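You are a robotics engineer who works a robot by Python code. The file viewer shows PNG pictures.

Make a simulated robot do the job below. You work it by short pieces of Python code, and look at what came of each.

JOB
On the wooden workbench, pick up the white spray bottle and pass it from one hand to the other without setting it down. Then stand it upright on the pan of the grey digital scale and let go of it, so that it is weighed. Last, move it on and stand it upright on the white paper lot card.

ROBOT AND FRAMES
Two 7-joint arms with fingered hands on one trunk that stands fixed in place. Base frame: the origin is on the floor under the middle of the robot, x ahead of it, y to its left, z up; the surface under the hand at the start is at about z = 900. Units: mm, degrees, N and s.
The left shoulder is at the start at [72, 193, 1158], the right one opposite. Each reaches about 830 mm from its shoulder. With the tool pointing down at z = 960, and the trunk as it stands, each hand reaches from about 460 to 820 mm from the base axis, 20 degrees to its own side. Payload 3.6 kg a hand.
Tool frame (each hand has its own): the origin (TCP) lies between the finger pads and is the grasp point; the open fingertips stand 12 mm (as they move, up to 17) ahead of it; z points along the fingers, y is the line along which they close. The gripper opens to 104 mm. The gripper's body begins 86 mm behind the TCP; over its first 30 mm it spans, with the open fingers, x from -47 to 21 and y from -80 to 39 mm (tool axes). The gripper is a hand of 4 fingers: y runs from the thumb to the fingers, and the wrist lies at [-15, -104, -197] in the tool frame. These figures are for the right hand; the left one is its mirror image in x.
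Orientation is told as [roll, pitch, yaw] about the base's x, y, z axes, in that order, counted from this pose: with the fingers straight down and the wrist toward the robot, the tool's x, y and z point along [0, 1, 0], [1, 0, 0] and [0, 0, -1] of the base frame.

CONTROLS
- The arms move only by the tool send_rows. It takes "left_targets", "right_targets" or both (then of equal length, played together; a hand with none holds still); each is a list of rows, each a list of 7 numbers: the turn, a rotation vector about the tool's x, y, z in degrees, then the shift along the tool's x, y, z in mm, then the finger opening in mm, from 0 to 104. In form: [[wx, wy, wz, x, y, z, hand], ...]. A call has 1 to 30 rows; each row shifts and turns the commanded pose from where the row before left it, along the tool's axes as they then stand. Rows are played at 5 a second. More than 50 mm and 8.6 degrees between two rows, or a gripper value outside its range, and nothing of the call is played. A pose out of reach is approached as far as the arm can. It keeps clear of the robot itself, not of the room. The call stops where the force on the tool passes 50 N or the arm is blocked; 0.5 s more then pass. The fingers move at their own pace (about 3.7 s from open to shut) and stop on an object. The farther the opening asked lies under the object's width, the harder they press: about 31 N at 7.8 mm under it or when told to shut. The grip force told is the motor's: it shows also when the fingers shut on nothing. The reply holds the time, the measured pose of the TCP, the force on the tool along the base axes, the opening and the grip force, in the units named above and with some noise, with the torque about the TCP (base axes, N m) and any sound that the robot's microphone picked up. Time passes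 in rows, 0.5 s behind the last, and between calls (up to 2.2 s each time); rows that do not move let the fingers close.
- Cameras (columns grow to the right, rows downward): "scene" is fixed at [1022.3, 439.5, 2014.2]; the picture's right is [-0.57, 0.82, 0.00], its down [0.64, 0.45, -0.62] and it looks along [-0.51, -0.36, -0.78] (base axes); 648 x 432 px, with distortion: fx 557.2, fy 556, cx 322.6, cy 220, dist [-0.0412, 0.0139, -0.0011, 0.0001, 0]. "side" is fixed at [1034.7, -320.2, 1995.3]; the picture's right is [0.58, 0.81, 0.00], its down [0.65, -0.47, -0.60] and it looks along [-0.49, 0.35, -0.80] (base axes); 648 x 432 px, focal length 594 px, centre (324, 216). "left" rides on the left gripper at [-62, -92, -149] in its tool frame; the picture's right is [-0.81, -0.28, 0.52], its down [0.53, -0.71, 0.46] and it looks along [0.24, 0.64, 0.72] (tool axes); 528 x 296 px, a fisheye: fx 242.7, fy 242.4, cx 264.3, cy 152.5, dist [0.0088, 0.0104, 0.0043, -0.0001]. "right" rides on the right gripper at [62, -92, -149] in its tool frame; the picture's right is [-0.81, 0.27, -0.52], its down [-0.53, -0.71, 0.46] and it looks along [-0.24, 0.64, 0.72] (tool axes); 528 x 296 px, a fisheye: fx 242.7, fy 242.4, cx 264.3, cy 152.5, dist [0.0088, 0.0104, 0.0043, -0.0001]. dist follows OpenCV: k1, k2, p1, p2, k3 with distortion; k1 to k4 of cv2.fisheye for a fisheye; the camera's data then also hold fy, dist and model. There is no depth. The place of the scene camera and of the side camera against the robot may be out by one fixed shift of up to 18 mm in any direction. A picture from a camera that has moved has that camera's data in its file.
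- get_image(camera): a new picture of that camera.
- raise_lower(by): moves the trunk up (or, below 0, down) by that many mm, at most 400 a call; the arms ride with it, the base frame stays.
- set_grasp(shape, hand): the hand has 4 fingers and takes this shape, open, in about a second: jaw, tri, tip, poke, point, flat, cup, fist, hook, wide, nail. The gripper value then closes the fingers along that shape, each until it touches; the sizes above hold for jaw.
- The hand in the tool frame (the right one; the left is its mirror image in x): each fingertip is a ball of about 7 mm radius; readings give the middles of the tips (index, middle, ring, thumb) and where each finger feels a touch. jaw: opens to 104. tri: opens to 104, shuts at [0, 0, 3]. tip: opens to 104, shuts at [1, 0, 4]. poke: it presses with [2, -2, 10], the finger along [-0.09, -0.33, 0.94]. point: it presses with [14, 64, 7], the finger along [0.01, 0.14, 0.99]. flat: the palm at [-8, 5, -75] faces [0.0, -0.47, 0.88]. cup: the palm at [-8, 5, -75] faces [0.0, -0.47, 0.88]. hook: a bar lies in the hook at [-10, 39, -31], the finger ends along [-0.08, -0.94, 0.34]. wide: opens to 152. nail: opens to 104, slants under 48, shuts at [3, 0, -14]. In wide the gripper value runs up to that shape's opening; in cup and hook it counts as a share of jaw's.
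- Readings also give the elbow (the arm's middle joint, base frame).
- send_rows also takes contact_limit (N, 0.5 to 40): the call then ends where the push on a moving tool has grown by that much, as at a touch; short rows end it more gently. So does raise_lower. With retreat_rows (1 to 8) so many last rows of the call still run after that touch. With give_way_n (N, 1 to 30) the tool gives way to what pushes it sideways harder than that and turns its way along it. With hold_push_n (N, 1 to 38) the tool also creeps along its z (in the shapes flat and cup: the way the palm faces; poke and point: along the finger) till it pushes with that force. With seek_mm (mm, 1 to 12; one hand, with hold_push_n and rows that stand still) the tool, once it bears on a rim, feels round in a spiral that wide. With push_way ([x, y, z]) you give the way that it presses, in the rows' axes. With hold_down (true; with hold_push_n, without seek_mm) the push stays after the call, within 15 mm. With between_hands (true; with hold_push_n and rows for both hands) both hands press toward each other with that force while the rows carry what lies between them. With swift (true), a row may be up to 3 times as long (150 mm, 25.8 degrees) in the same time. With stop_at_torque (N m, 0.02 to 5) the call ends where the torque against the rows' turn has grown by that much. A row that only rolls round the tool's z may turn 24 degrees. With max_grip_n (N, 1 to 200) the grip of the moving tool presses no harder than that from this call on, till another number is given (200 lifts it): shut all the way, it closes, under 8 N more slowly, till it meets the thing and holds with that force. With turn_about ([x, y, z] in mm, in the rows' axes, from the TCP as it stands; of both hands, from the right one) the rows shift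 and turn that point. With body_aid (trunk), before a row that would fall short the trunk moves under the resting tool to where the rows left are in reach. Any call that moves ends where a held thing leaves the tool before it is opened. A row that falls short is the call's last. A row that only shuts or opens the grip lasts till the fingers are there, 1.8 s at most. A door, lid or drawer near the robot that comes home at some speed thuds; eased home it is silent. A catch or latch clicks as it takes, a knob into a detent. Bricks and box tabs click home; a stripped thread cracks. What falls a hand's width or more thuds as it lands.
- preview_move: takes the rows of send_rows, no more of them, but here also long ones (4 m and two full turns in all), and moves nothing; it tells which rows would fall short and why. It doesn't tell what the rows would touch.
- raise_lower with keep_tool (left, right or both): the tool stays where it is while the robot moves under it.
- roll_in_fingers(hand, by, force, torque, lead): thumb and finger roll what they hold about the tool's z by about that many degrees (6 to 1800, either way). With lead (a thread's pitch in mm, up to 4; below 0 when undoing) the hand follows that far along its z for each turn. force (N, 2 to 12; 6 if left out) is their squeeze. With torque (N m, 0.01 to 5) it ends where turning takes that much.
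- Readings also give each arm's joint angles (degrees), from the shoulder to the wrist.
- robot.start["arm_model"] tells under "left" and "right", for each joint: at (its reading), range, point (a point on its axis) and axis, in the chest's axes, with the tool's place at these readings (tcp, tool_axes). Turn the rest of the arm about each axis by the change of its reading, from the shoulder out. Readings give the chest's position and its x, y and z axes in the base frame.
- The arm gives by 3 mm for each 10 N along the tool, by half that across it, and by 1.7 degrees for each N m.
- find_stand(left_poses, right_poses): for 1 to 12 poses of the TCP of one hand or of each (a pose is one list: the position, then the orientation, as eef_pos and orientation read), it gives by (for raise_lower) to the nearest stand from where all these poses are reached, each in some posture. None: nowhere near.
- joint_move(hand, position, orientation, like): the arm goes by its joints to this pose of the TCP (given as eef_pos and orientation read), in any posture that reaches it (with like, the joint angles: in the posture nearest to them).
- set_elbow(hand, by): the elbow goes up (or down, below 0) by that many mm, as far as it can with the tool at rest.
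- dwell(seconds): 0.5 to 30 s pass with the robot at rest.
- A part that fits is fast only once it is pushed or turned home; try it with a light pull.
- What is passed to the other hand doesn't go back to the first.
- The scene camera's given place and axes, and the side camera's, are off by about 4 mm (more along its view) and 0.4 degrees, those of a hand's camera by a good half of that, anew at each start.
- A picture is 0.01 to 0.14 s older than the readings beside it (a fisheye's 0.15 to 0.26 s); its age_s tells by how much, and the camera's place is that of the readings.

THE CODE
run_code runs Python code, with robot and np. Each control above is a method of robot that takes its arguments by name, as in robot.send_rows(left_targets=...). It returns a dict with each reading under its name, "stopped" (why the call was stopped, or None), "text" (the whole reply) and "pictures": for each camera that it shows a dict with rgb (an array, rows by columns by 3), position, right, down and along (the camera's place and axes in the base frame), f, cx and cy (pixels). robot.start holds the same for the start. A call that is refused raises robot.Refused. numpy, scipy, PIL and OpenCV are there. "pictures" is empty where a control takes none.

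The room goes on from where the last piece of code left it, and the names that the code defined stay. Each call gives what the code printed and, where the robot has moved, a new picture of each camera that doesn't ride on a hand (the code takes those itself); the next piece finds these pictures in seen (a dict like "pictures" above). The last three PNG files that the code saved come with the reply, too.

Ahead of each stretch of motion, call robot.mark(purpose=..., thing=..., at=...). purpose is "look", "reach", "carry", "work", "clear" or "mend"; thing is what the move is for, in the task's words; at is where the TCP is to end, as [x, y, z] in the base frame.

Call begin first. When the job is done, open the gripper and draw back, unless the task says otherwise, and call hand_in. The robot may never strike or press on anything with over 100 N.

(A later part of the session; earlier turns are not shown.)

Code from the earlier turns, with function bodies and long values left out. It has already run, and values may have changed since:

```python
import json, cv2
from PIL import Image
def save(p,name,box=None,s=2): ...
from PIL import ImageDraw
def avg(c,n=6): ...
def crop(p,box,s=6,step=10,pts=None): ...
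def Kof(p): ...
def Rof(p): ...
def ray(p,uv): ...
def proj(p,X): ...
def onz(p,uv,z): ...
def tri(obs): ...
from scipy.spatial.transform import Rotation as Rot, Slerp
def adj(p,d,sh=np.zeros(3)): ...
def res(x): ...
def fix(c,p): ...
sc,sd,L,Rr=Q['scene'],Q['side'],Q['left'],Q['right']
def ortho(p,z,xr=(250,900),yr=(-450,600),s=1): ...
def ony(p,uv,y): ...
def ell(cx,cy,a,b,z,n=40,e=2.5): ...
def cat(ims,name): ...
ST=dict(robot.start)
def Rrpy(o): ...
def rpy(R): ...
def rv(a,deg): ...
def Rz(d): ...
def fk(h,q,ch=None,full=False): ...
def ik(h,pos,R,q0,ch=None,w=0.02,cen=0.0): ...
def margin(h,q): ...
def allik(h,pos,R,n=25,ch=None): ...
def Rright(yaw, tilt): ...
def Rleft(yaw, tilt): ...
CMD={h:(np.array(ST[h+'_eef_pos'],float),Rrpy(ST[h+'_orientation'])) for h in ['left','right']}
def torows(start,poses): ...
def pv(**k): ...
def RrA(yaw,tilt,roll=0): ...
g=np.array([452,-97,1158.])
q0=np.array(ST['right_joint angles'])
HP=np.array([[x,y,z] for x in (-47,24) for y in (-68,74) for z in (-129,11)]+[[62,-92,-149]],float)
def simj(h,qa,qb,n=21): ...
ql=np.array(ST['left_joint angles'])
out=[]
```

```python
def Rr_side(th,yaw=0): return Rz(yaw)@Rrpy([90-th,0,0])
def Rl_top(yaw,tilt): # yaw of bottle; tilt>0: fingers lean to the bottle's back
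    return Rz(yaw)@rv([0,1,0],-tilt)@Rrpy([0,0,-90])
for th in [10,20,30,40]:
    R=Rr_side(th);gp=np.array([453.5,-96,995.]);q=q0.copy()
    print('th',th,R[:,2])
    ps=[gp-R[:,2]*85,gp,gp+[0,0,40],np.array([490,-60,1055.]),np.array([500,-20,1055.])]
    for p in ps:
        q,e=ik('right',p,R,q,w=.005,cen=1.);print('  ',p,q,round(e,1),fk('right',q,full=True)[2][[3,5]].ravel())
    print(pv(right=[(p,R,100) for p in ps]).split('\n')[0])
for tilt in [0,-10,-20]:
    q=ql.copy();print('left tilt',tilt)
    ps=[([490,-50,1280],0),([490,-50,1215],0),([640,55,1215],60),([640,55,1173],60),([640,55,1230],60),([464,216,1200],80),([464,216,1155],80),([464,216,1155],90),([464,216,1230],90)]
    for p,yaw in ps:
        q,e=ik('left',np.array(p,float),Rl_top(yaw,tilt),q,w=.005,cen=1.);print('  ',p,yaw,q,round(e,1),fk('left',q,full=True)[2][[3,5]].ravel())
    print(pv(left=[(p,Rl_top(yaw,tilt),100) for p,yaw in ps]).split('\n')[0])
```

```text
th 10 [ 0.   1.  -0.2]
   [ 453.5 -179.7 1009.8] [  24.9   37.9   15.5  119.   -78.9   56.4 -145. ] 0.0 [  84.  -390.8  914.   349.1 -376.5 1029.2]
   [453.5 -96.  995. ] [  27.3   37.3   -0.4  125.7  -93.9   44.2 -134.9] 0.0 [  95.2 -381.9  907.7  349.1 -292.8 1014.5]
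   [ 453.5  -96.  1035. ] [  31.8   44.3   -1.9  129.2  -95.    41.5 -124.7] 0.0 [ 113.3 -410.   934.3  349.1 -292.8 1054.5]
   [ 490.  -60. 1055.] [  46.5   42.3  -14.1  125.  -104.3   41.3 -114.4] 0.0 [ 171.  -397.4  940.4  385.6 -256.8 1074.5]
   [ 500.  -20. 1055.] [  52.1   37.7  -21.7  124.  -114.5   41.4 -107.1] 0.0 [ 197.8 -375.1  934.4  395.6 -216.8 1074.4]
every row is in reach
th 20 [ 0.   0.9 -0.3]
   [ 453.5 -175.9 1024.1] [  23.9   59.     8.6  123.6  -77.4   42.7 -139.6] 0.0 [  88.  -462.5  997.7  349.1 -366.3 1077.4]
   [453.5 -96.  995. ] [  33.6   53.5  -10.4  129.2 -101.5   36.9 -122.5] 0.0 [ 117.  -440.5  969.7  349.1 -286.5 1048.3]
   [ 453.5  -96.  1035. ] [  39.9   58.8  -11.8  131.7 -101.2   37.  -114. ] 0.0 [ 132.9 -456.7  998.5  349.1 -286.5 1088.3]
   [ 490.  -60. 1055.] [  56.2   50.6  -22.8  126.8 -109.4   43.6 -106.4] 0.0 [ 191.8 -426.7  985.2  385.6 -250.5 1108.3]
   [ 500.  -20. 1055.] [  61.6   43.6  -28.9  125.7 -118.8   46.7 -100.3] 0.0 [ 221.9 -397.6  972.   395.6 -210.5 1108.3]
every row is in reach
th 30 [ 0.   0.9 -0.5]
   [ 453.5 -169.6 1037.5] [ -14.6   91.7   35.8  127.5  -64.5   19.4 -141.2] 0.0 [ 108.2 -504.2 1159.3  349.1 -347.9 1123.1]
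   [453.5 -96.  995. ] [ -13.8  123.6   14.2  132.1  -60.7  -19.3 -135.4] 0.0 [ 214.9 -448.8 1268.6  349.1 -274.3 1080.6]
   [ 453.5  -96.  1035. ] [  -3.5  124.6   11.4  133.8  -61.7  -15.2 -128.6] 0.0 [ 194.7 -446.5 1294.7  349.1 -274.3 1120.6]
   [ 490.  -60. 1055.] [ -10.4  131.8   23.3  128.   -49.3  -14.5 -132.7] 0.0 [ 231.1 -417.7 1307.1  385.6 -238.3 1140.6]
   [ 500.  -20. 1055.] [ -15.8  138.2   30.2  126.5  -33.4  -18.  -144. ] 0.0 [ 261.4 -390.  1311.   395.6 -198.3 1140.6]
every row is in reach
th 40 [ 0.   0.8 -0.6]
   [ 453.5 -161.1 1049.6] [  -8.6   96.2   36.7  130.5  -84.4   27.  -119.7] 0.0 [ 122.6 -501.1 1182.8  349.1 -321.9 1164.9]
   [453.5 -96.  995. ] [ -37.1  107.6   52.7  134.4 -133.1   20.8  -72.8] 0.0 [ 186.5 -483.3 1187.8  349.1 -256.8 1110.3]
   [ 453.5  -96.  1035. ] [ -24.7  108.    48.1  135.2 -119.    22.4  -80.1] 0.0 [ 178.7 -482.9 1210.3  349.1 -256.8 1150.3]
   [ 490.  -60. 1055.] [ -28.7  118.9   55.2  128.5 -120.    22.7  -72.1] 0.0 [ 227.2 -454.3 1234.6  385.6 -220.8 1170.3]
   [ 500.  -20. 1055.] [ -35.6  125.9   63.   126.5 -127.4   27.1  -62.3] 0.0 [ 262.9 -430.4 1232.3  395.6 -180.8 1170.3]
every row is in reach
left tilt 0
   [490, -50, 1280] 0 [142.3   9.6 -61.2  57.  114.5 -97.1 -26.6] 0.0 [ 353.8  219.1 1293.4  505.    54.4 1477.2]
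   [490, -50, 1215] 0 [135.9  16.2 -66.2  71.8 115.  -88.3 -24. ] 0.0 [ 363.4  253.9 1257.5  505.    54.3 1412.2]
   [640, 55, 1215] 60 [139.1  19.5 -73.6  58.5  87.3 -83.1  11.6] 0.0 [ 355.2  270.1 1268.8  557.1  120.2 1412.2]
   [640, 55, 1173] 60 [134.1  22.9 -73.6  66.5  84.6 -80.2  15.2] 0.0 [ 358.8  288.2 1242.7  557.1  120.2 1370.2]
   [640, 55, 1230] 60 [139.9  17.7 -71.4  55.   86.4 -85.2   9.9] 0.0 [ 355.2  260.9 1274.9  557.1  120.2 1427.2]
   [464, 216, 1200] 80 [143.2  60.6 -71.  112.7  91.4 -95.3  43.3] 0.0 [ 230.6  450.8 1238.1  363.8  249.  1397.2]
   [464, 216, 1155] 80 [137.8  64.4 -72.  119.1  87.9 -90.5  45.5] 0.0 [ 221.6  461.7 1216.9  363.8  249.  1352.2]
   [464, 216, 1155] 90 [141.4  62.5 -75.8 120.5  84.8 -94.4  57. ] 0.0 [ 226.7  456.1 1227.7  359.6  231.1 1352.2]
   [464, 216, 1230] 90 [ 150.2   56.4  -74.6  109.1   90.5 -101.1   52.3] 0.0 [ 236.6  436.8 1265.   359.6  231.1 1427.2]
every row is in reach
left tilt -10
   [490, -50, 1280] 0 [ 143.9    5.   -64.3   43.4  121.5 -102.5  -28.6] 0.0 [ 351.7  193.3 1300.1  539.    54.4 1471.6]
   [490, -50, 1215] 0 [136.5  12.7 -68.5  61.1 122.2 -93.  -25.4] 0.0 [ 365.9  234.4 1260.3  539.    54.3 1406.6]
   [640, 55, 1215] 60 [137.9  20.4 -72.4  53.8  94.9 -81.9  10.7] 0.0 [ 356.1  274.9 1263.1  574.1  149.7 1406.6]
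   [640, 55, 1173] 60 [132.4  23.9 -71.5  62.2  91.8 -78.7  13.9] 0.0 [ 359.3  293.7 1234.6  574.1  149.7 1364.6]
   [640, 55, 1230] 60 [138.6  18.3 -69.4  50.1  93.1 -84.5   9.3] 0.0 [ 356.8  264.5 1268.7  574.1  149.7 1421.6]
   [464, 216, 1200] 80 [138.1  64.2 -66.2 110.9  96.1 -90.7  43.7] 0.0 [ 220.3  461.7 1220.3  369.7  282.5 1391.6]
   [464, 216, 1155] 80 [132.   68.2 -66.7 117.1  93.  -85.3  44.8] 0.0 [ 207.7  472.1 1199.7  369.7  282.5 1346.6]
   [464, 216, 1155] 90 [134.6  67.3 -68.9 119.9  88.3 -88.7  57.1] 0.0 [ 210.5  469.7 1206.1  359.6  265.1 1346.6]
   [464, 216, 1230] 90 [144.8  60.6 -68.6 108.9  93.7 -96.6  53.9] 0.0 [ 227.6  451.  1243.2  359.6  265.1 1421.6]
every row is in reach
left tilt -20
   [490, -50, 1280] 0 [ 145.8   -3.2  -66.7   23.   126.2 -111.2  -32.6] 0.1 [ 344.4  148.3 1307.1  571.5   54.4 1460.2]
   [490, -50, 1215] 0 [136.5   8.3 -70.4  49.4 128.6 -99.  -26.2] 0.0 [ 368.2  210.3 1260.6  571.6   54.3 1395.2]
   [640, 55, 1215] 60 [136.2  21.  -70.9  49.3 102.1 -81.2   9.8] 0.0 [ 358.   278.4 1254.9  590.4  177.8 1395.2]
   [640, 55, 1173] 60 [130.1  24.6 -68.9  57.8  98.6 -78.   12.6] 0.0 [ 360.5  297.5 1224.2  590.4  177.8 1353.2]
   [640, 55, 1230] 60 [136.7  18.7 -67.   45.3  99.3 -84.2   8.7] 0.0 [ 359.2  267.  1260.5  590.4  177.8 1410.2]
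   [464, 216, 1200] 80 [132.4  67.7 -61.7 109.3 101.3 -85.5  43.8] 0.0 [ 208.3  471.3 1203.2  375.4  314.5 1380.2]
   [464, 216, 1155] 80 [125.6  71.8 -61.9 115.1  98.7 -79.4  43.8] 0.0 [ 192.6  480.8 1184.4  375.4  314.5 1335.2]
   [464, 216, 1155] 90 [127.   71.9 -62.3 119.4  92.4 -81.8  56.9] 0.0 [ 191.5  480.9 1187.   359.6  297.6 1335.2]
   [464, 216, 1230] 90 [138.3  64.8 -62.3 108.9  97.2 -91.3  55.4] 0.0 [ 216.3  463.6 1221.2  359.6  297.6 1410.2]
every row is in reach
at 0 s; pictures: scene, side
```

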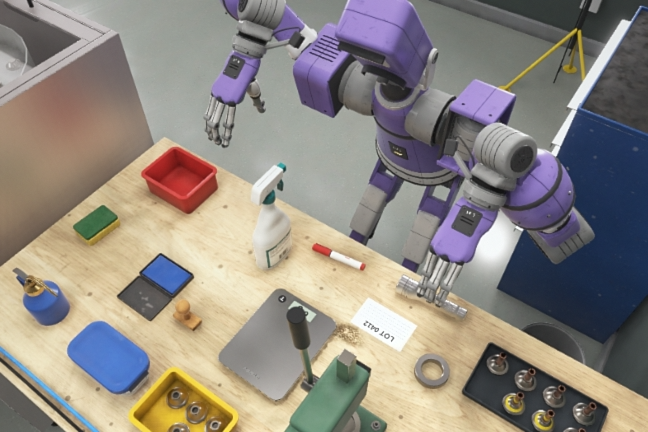

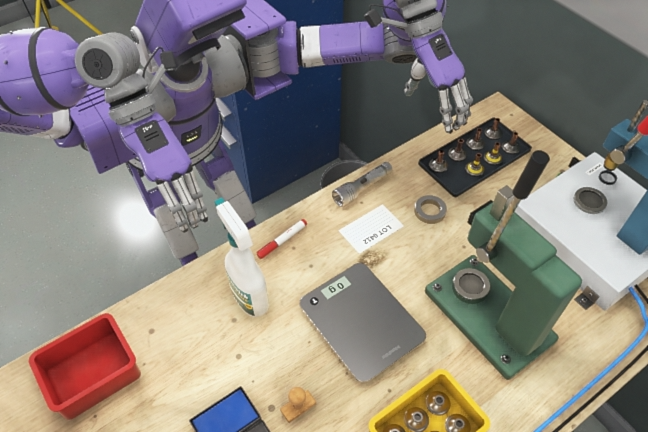

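```python
print('bin',tri([(sc,(218,169)),(sd,(109,313))]),tri([(sc,(185,199)),(sd,(136,361))]),tri([(sc,(141,174)),(sd,(53,411))]))
print('table corner',onz(sc,(165,138),905),onz(sc,(0,265),905))
for z in [900,1000,1100,1200,1300]: print('cab corner',z,onz(sc,(119,35),z))
for y in [-620,-700,-800]: print('cab edge',ony(sc,(119,35),y),ony(sc,(153,143),y))
from scipy.interpolate import CubicSpline
def ease(n,a=.3):
    t=(np.arange(n)+.5)/n; v=np.minimum(1,np.minimum(t,1-t)/a); v=np.sin(v*np.pi/2); return np.cumsum(v)/v.sum()
def bez(C,s):
    C=[np.array(c,float) for c in C]
    while len(C)>1: C=[a+(b-a)*s for a,b in zip(C,C[1:])]
    return C[0]
def path(h,ctrl,R1,w1,n,rs=(0,1),start=None,a=.3):
    p0,Ra=start or CMD[h]; C=[p0]+list(ctrl)
    u=np.linspace(0,1,300); pts=np.array([bez(C,s) for s in u]); Ls=np.r_[0,np.cumsum(np.linalg.norm(np.diff(pts,axis=0),axis=1))]+u*1e-6
    dv=Rot.from_matrix(Ra.T@R1).as_rotvec(); out=[]
    for s in ease(n,a):
        p=bez(C,np.interp(s*Ls[-1],Ls,u)); k=np.clip((s-rs[0])/(rs[1]-rs[0]),0,1)
        out.append((p,Ra@Rot.from_rotvec(dv*k).as_matrix(),w1))
    return out
def stat(h,ps):
    r=np.array(torows(CMD[h],ps)); return len(r),np.linalg.norm(r[:,:3],axis=1).max().round(1),np.linalg.norm(r[:,3:6],axis=1).max().round(1)
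LAST=None
def go(left=None,right=None,**kw):
    global LAST
    a={h+'_targets':torows(CMD[h],ps) for h,ps in (('left',left),('right',right)) if ps}
    r=robot.send_rows(**a,**kw); LAST=r
    for h,ps in (('left',left),('right',right)):
        if ps:
            CMD[h]=(np.array(ps[-1][0],float),ps[-1][1]) if not r['stopped'] else (np.array(r[h+'_eef_pos'],float),Rrpy(r[h+'_orientation']))
    print(r['text']); return r
RG=Rr_side(25); GP=np.array([453.5,-95.5,995.]); PRE=GP-RG[:,2]*55
p1=path('right',[[440,-200,1150],PRE-RG[:,2]*60,PRE],RG,136,13,rs=(0,.92))
print(stat('right',p1)); print(pv(right=p1)); print(np.array([p[0] for p in p1]))
```

```text
bin (array([ 361.4, -346. ,  972. ]), [2.4, 2.4]) (array([ 482.7, -345.7,  972. ]), [0.8, 0.8]) (array([ 482.4, -500.9,  969. ]), [0.2, 0.2])
table corner [ 309.4 -606.8  905. ] [ 856.5 -619.6  905. ]
cab corner 900 [   20.1 -1123.3   900. ]
cab corner 1000 [ 110.6 -981.9 1000. ]
cab corner 1100 [ 201.2 -840.5 1100. ]
cab corner 1200 [ 291.7 -699.1 1200. ]
cab corner 1300 [ 382.3 -557.7 1300. ]
cab edge [ 342.4 -620.  1255.9] [ 344.2 -620.   905.4]
cab edge [ 291.1 -700.  1199.3] [ 293.1 -700.   822.4]
cab edge [ 227.1 -800.  1128.6] [ 229.3 -800.   718.7]
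(13, np.float64(6.9), np.float64(26.0))
Traceback (most recent call last):
  File "code14", line 33, in <module>
    print(stat('right',p1)); print(pv(right=p1)); print(np.array([p[0] for p in p1]))
                                   ~~^^^^^^^^^^
  File "code10", line 9, in pv
    r=robot.preview_move(**{h+'_targets':torows(CMD[h],ps) for h,ps in k.items()}); return r['text']
Refused: 136.0 is not a number from 0 to 104
at 0 s; pictures: none, as the robot has not moved
```

```python
print(pv(right=[(p,R,104) for p,R,w in p1]+[(GP,RG,104)]))
robot.mark(purpose='reach',thing='white spray bottle',at=GP.tolist())
r=robot.set_grasp(shape='wide',hand='right'); print(r['right_fingertips'],r['right_eef_pos'])
r=go(right=p1)
pr=fix('right',avg('right',3))
M2=np.vstack([ell(453.5,-97,51,27,907),ell(453.5,-97,52,28,995),ell(454,-97,16.5,16.5,1120,e=2)])
crop(pr,(0,0,528,296),3,step=50,pts=proj(pr,M2)).save('a.png')
```

```text
every row is in reach
right fingertips at the last pose, as now bent (base frame): [[512.0, -90.0, 1000.0], [513.0, -97.0, 984.0], [513.0, -108.0, 970.0], [395.0, -94.0, 994.0]]
[[5.7, 81.3, -13.7], [-10.7, 80.8, -11.6], [-27.7, 81.6, -14.2], [-1.6, -83.0, -14.3]] [426.5, -163.5, 1263.9]
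t: 4.2
left_eef_pos: [482.3, 308.5, 1228.2]
left_orientation: [0.0, 0.0, 0.0]
left_wrist_force: [0.3, 0.6, 0.3]
left_wrist_torque: [0.03, 0.0, -0.02]
left_width: 103.7
left_grasp_force: 0.1
left_shape: jaw
left_fingertips: [[-5.4, 57.9, 3.0], [11.1, 58.2, 4.1], [27.7, 59.8, 0.0], [-0.3, -58.8, 1.8]]
left_joint angles: [121.8, 56.4, -37.4, 101.0, 75.1, -115.2, 32.6]
left_elbow: [259.5, 443.9, 1190.0]
right_eef_pos: [452.7, -145.7, 1018.8]
right_orientation: [64.9, 0.0, -0.1]
right_wrist_force: [-0.3, -0.2, 0.0]
right_wrist_torque: [0.0, 0.0, -0.02]
right_width: 135.5
right_grasp_force: 0.0
right_shape: wide
right_fingertips: [[6.6, 74.3, -6.9], [-10.9, 75.5, -6.1], [-27.7, 76.1, -10.3], [-2.7, -74.3, -8.0]]
right_joint angles: [-22.8, 97.0, 34.7, 128.0, -38.9, 7.0, -166.0]
right_elbow: [128.6, -500.5, 1173.5]
right joints allow a turn about the tool's z of: [0.0, 0.0]
trunk travel left (down, up): [-391.0, 145.0]
chest position: [55.5, -0.2, 1166.3]
chest axes: [[0.8752, 0.0, -0.4837], [0.0, 1.0, 0.0], [0.4837, 0.0, 0.8752]]
at 4 s; pictures: scene, side, a.png
```

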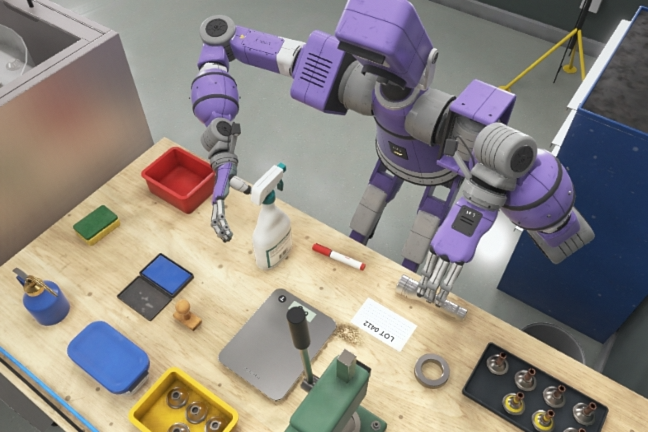

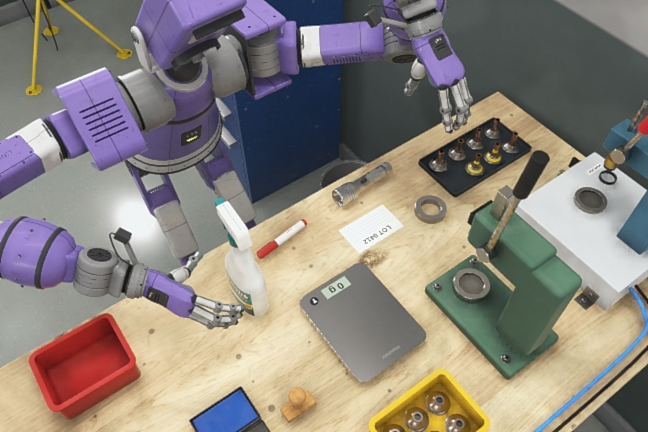

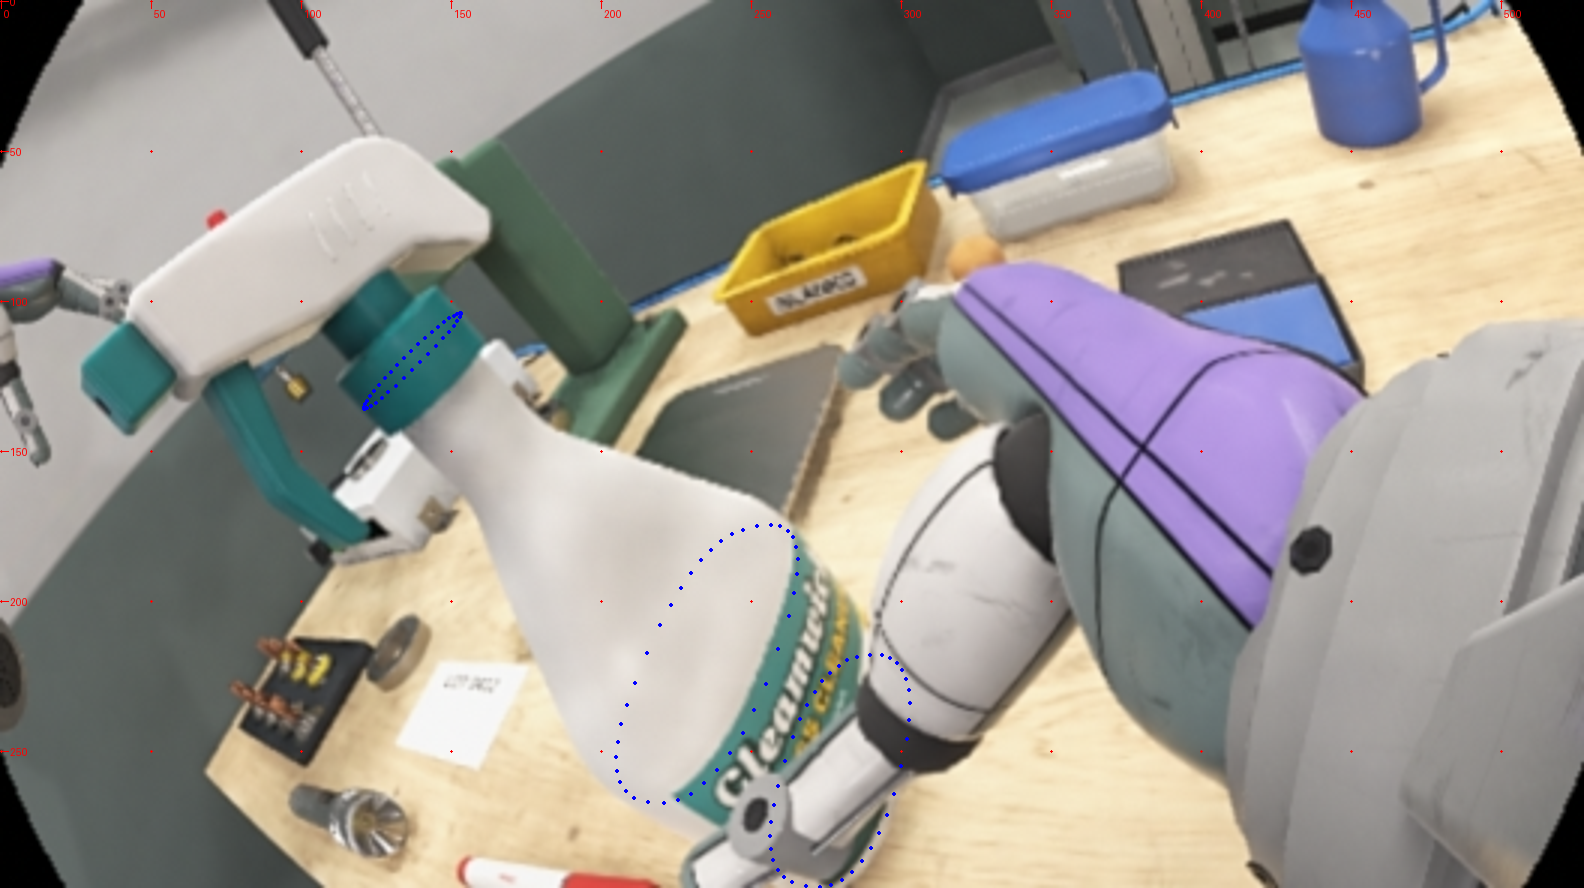

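```python
def sideview(p,y,xr=(380,530),zr=(895,1190),s=3):
    xs=np.arange(xr[0],xr[1],1/s); zs=np.arange(zr[1],zr[0],-1/s)
    Z,X=np.meshgrid(zs,xs,indexing='ij')
    uv=proj(p,np.c_[X.ravel(),np.full(X.size,y),Z.ravel()]).reshape(*X.shape,2).astype(np.float32)
    o=Image.fromarray(cv2.remap(np.asarray(p['rgb'],np.uint8),uv[...,0],uv[...,1],cv2.INTER_CUBIC)); d=ImageDraw.Draw(o)
    for z in range(900,zr[1],10):
        d.text((0,(zr[1]-z)*s-5),str(z),fill=(255,0,0))
        for x_ in range(xr[0]+10,xr[1],10): d.ellipse([(x_-xr[0])*s-1,(zr[1]-z)*s-1,(x_-xr[0])*s+1,(zr[1]-z)*s+1],fill=(255,0,0))
    for x_ in range(xr[0]+10,xr[1],10): d.text(((x_-xr[0])*s-8,0),str(x_),fill=(255,0,0))
    return o
cat([sideview(pr,-97),sideview(pr,-108)],'a.png')
print('nozzle/head', tri([(pr,(48,93)),(sc,(274,164.5)),(sd,(215.3,206))]), tri([(pr,(163,78)),(sc,(250.3,199.5)),(sd,(239.8,250.5))]))
GP=np.array([453.5,-95.,988.])
for HO in ([480,-50,1055],[500,-30,1055],[510,-80,1055]):
    print(pv(right=[(GP,RG,120),(GP+[0,0,30],RG,100),(np.array(HO,float),RG,100),(np.array(HO)-RG[:,2]*60,RG,130),(np.array([450,-230,1110.]),RG,130)]))
```

```text
nozzle/head (array([ 412.9, -106.6, 1174. ]), [1.7, 1.2, 0.9]) (array([ 488.2, -110.5, 1130.1]), [1.3, 2.0, 1.4])
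every row is in reach
right fingertips at the last pose, as now bent (base frame): [[524.0, -234.0, 1119.0], [525.0, -240.0, 1103.0], [526.0, -251.0, 1090.0], [375.0, -238.0, 1112.0]]
every row is in reach
right fingertips at the last pose, as now bent (base frame): [[524.0, -234.0, 1119.0], [525.0, -240.0, 1103.0], [526.0, -251.0, 1090.0], [375.0, -238.0, 1112.0]]
every row is in reach
right fingertips at the last pose, as now bent (base frame): [[524.0, -234.0, 1119.0], [525.0, -240.0, 1103.0], [526.0, -251.0, 1090.0], [375.0, -238.0, 1112.0]]
at 4 s; pictures: scene, side, a.png
```

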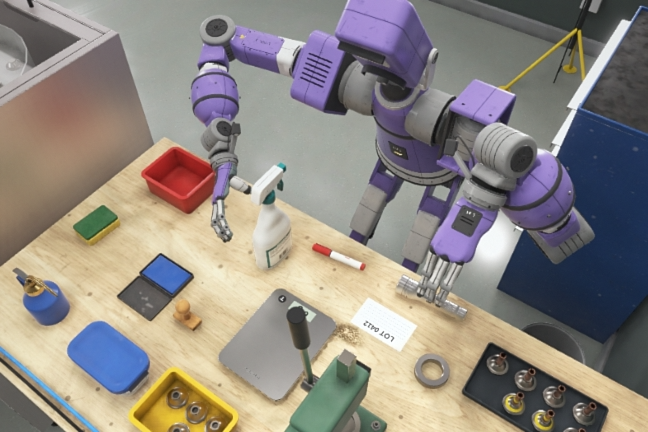

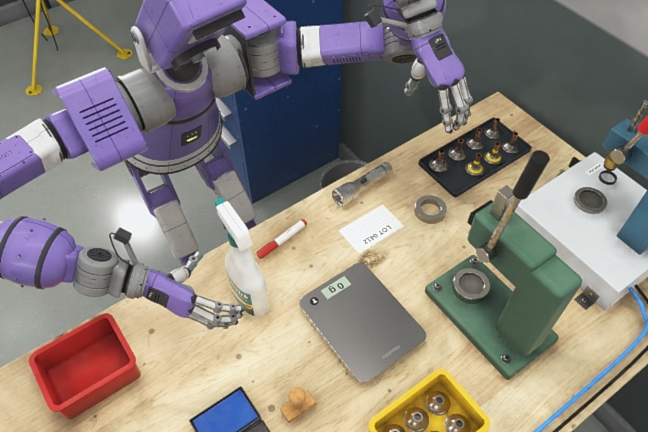

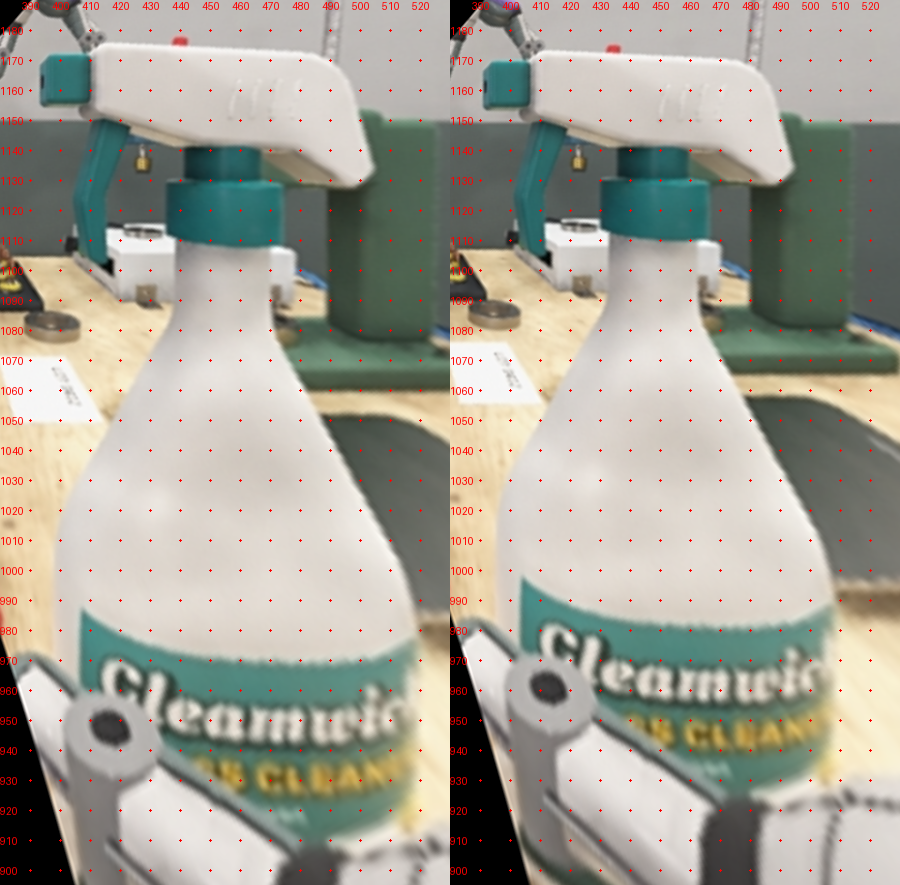

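```python
GP=np.array([453.8,-94.5,987.])
r=go(right=path('right',[GP],RG,120,6)+[(GP,RG,92)]*3)
pr=fix('right',avg('right',2))
crop(pr,(0,0,528,296),2,step=50,pts=proj(pr,M2)).save('a.png')
```

```text
t: 7.5
left_eef_pos: [482.1, 308.6, 1228.2]
left_orientation: [0.0, 0.0, 0.0]
left_wrist_force: [0.5, 0.7, 0.0]
left_mean force: [0.21, 0.1, -0.04]
left_wrist_torque: [0.02, 0.0, 0.01]
left_width: 103.7
left_grasp_force: 0.1
left_shape: jaw
left_fingertips: [[-5.4, 57.9, 3.0], [11.1, 58.2, 4.1], [27.7, 59.8, 0.0], [-0.3, -58.8, 1.8]]
left_joint angles: [121.7, 56.2, -37.0, 100.9, 74.9, -115.5, 32.5]
left_elbow: [257.6, 441.3, 1189.8]
right_eef_pos: [453.2, -94.0, 988.6]
right_orientation: [64.8, -0.1, -0.1]
right_wrist_force: [-2.1, -0.8, 1.0]
right_mean force: [-0.92, -0.63, 0.74]
right_wrist_torque: [0.0, 0.0, -0.01]
right_width: 98.9
right_grasp_force: 12.6
right_shape: wide
right_fingertips: [[6.6, 55.5, 2.9], [-10.8, 54.9, 3.9], [-27.8, 53.8, -0.1], [1.0, -59.6, 2.1]]
right_touch: [[8.3, 48.1, -16.1], [-11.2, 50.0, 4.2], [-27.1, 48.8, 0.6], [1.0, -51.8, -8.5]]
right_joint angles: [-36.0, 108.5, 39.3, 130.2, -48.3, -9.0, -156.3]
right_elbow: [188.3, -484.0, 1185.2]
right joints allow a turn about the tool's z of: [60.0, 0.0]
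trunk travel left (down, up): [-391.0, 145.0]
chest position: [54.4, -0.5, 1166.3]
chest axes: [[0.875, 0.0, -0.4842], [0.0, 1.0, 0.0], [0.4842, 0.0, 0.875]]
at 8 s; pictures: scene, side, a.png
```

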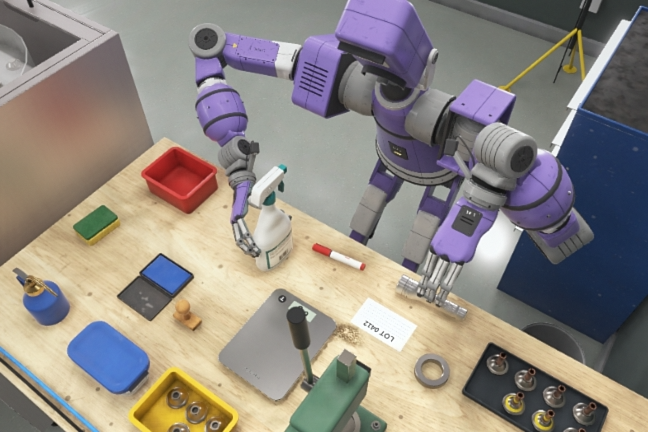

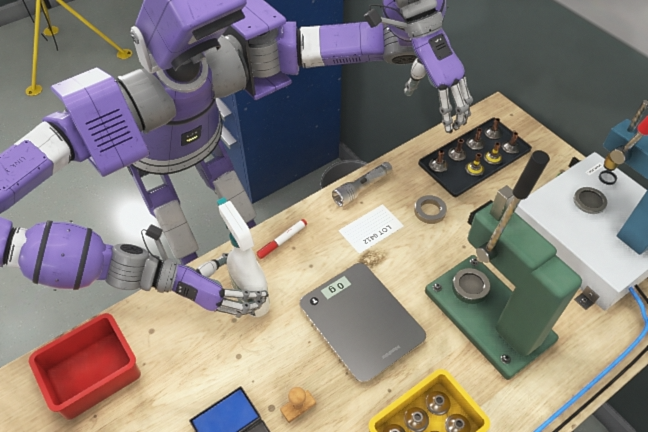

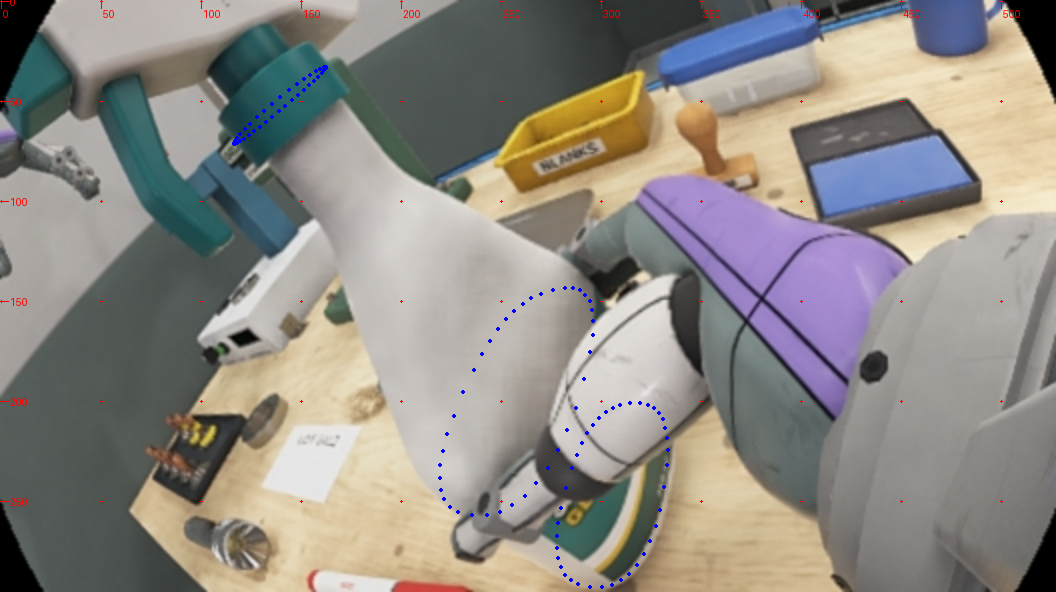

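```python
def short(r,hs=('left','right')):
    print('t',r['t'],'stopped',r['stopped'],{k:v for k,v in r.items() if 'sound' in k or 'heard' in k})
    for h in hs:
        print(h,{k[len(h)+1:]:v for k,v in r.items() if k.startswith(h+'_')})
r=go(right=[(GP,RG,86)])
pr=fix('right',avg('right',2))
crop(pr,(0,0,528,296),2,step=50,pts=proj(pr,M2)).save('a.png')
```

```text
t: 8.2
left_eef_pos: [482.3, 308.5, 1228.2]
left_orientation: [0.0, 0.0, 0.0]
left_wrist_force: [-0.5, -0.5, -0.4]
left_mean force: [0.07, 0.41, 0.07]
left_wrist_torque: [0.02, 0.0, 0.05]
left_width: 103.7
left_grasp_force: 0.1
left_shape: jaw
left_fingertips: [[-5.4, 57.9, 3.0], [11.1, 58.2, 4.1], [27.7, 59.8, 0.0], [-0.3, -58.8, 1.8]]
left_joint angles: [121.7, 56.2, -37.0, 100.9, 74.9, -115.5, 32.5]
left_elbow: [257.6, 441.3, 1189.8]
right_eef_pos: [453.7, -94.7, 987.0]
right_orientation: [64.9, -0.1, -0.1]
right_wrist_force: [-0.2, -1.5, 1.6]
right_mean force: [-0.92, -0.65, 0.88]
right_wrist_torque: [0.05, -0.07, 0.01]
right_width: 98.9
right_grasp_force: 30.7
right_shape: wide
right_fingertips: [[6.0, 55.2, 3.0], [-11.6, 54.1, 3.6], [-26.3, 53.3, -0.9], [0.5, -59.6, 2.0]]
right_touch: [[8.1, 47.4, -15.7], [-11.0, 50.3, 4.0], [-26.5, 48.6, 0.6], [1.9, -51.7, -6.9]]
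right_joint angles: [-36.2, 108.4, 39.6, 130.1, -48.5, -8.9, -156.1]
right_elbow: [186.5, -483.5, 1184.5]
right joints allow a turn about the tool's z of: [60.0, 0.0]
trunk travel left (down, up): [-391.0, 145.0]
chest position: [54.6, -0.5, 1166.3]
chest axes: [[0.8749, 0.0, -0.4843], [0.0, 1.0, 0.0], [0.4843, 0.0, 0.8749]]
at 8 s; pictures: scene, side, a.png
```

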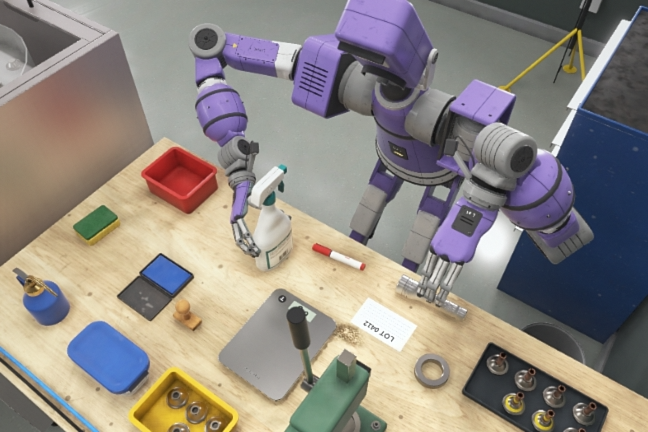

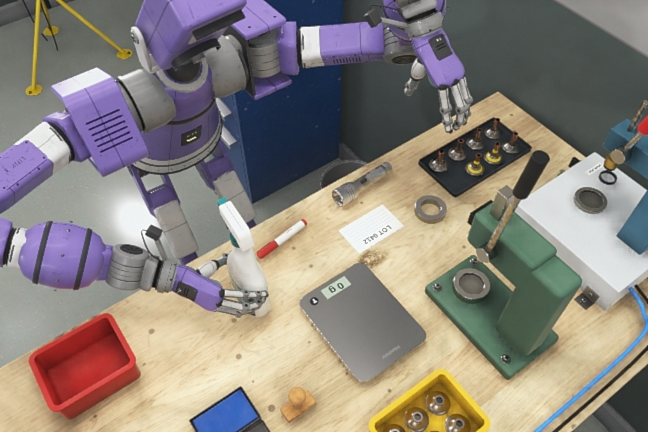

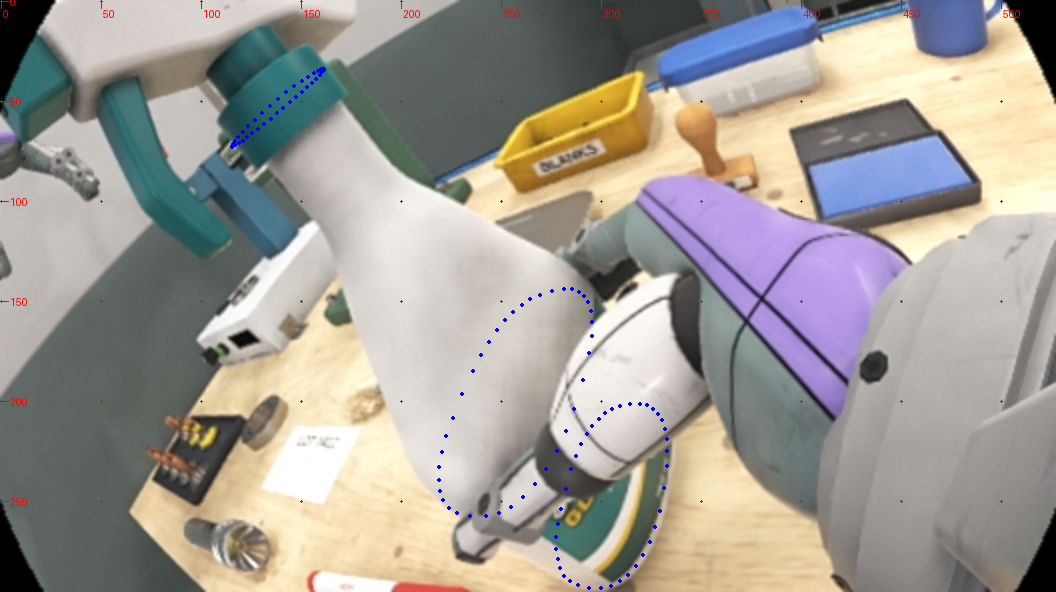

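```python
HO=np.array([474.,-60,1047]); d=HO-GP
HEAD0=np.array([450.,-96.5,1157])
RL=Rl_top(0,0); LPRE=HEAD0+d+[0,0,55]
pl=path('left',[[480,180,1285],[472,-20,1295],LPRE],RL,62,16,rs=(0,.95))
prr=path('right',[GP+[0,0,45],HO],RG,86,12); prr+= [prr[-1]]*4
print(stat('left',pl),stat('right',prr))
t=pv(left=pl+[(HEAD0+d,RL,60)],right=prr+[prr[-1]]); print(t)
if t.startswith('every row'):
    robot.mark(purpose='carry',thing='white spray bottle, to the hand-over',at=HO.tolist())
    r=go(left=pl,right=prr)
    pL=fix('left',avg('left',3)); pr=fix('right',avg('right',3))
    HB=np.array([[412,-107.5,1173],[412,-84.7,1173],[481.5,-108.3,1167],[481.5,-85.7,1167],[490,-109,1132],[490,-86,1132],[402.5,-95.5,1171]])
    crop(pL,(0,0,528,296),3,step=50,pts=proj(pL,np.vstack([M2,HB])+d)).save('a.png')
    crop(pr,(0,0,528,296),2,step=50,pts=proj(pr,np.vstack([M2,HB])+d)).save('b.png')
```

```text
(16, np.float64(7.6), np.float64(30.2)) (16, np.float64(0.0), np.float64(8.2))
every row is in reach
left fingertips at the last pose, as now bent (base frame): [[464.0, -119.0, 1214.0], [481.0, -120.0, 1213.0], [498.0, -121.0, 1217.0], [470.0, -2.0, 1215.0]]
right fingertips at the last pose, as now bent (base frame): [[529.0, -55.0, 1052.0], [528.0, -61.0, 1036.0], [527.0, -72.0, 1023.0], [415.0, -58.0, 1046.0]]
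t: 11.9
left_eef_pos: [469.7, -60.9, 1271.1]
left_orientation: [0.0, 0.1, -89.7]
left_wrist_force: [0.1, -0.2, -0.6]
left_wrist_torque: [0.04, 0.01, 0.0]
left_width: 61.9
left_grasp_force: 0.0
left_shape: jaw
left_fingertips: [[-6.3, 38.5, 4.3], [10.8, 38.9, 4.3], [27.2, 38.7, -0.5], [-0.2, -39.2, 2.5]]
left_joint angles: [138.9, 9.9, -56.8, 65.0, 110.8, -96.6, -20.1]
left_elbow: [359.5, 222.5, 1279.6]
right_eef_pos: [474.3, -61.1, 1047.2]
right_orientation: [64.9, 0.0, -0.1]
right_wrist_force: [0.3, -0.3, -7.7]
right_wrist_torque: [0.0, -0.02, 0.03]
right_width: 99.4
right_grasp_force: 30.8
right_shape: wide
right_fingertips: [[5.3, 54.9, 4.4], [-11.8, 53.2, 4.3], [-27.9, 53.4, 0.0], [-1.3, -60.2, 1.4]]
right_touch: [[7.3, 46.6, -14.9], [-12.1, 48.9, 3.3], [-28.4, 47.6, 1.1], [-0.6, -52.3, -6.7]]
right_joint angles: [-18.9, 122.2, 30.4, 130.5, -42.1, -13.9, -146.3]
right_elbow: [220.0, -448.8, 1260.1]
left joints allow a turn about the tool's z of: [30.0, -120.0]
right joints allow a turn about the tool's z of: [40.0, -10.0]
trunk travel left (down, up): [-391.0, 145.0]
chest position: [55.1, -0.6, 1167.6]
chest axes: [[0.8753, 0.0, -0.4836], [0.0, 1.0, 0.0], [0.4836, 0.0, 0.8753]]
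at 12 s; pictures: scene, side, a.png, b.png
```

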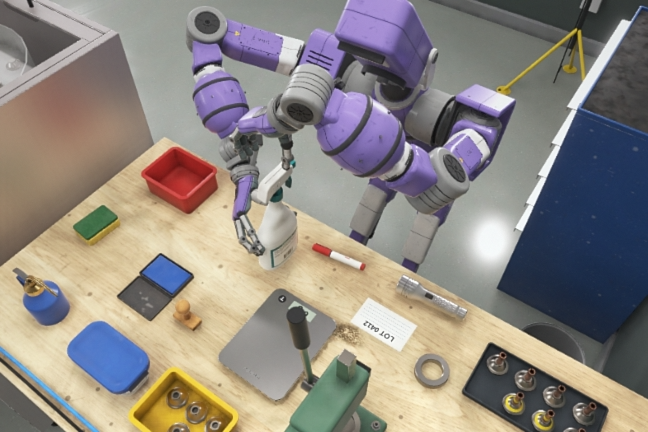

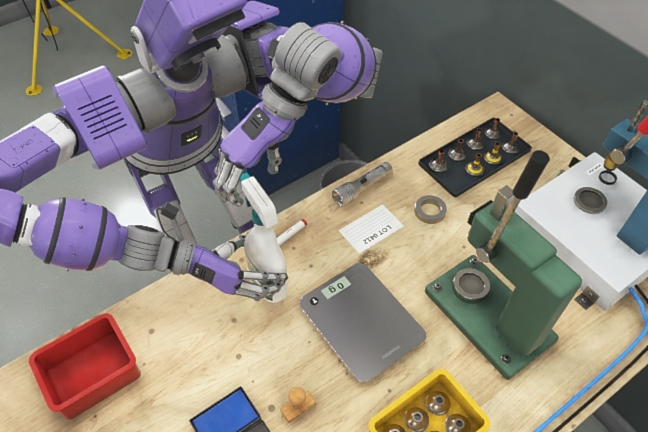

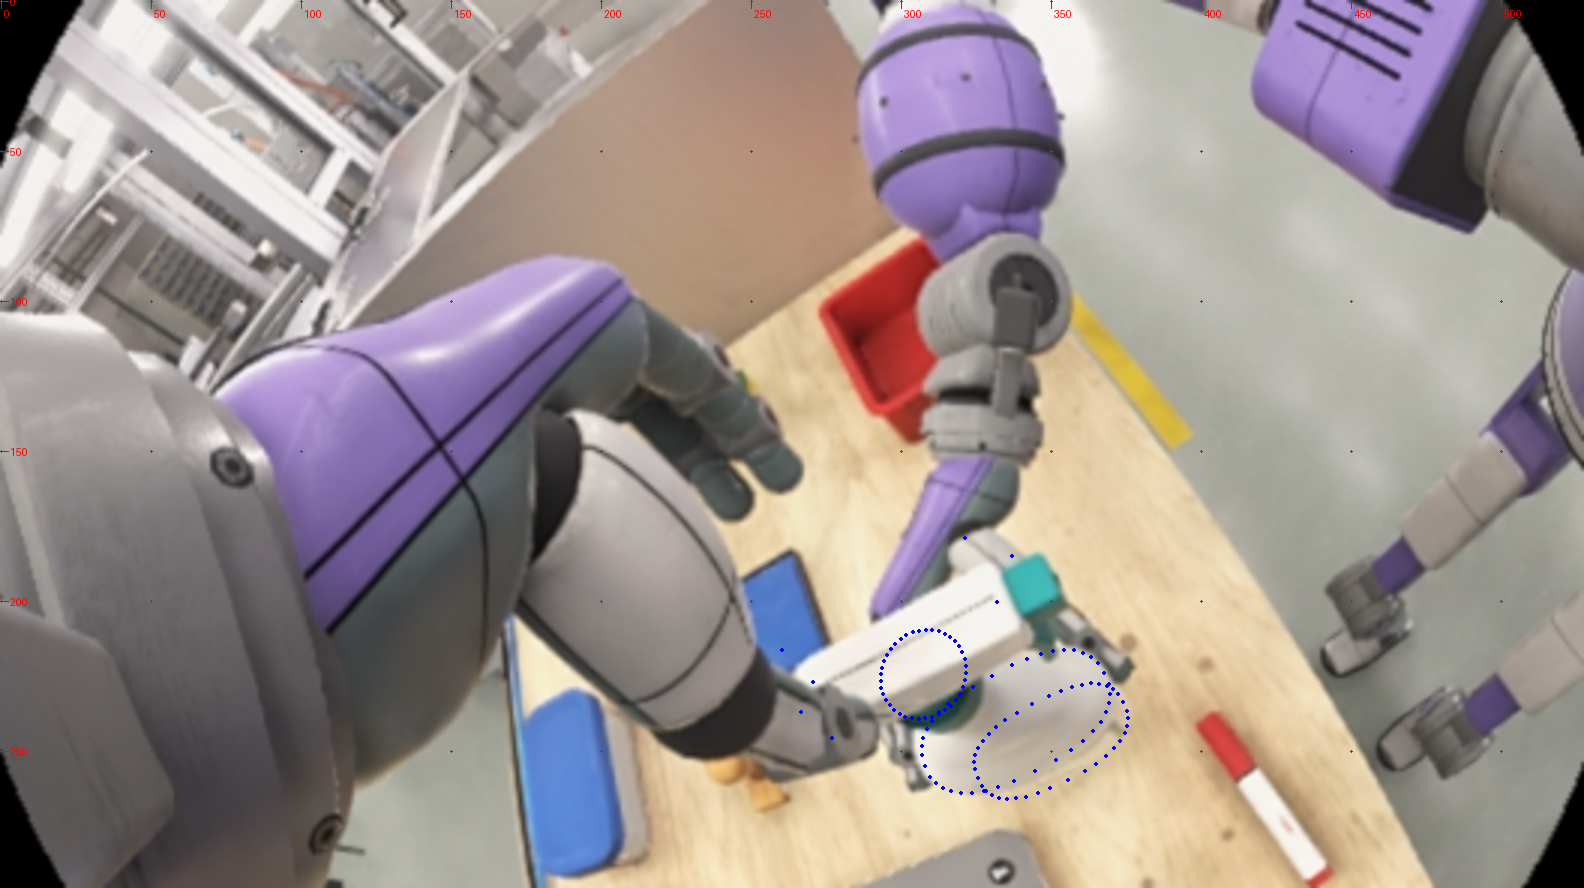

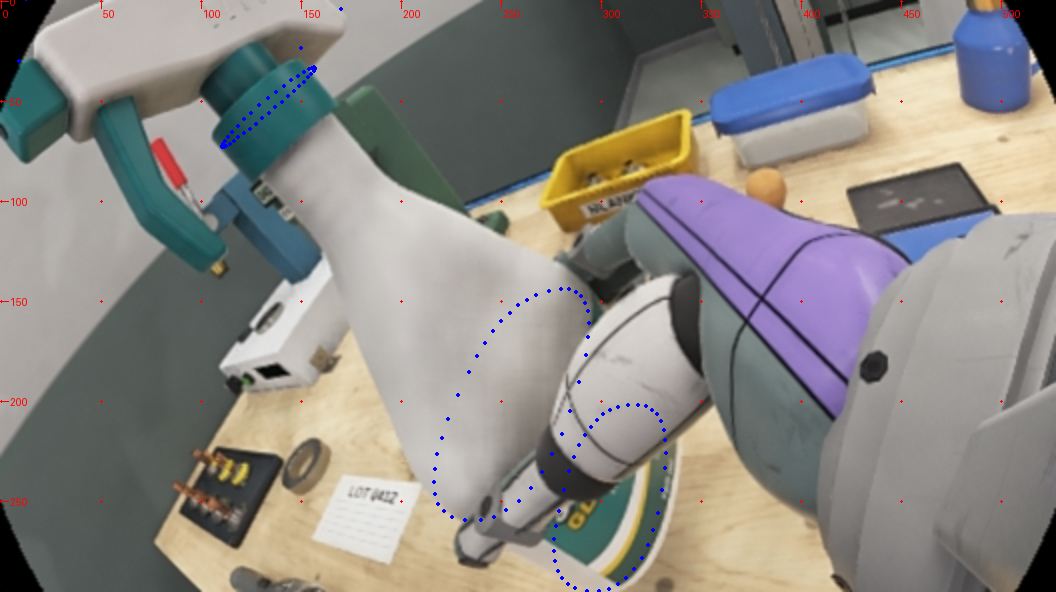

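```python
s1=fix('scene',avg('scene',4)); s2=fix('side',avg('side',4)); pL=fix('left',avg('left',4)); pr2=fix('right',avg('right',4))
print(np.abs(pr2['rgb'].astype(float)-pr['rgb']).mean())
cat([crop(s1,(240,150,305,280),7,pts=proj(s1,np.vstack([M2[:40],HB])+d)),crop(s2,(225,165,300,310),7,pts=proj(s2,np.vstack([M2[:40],HB])+d))],'a.png')
crop(pL,(250,165,390,280),8,pts=proj(pL,HB+d)).save('b.png')
crop(pr2,(0,0,200,150),5).save('c.png')
```

```text
5.978597205159705
at 12 s; pictures: a.png, b.png, c.png
```

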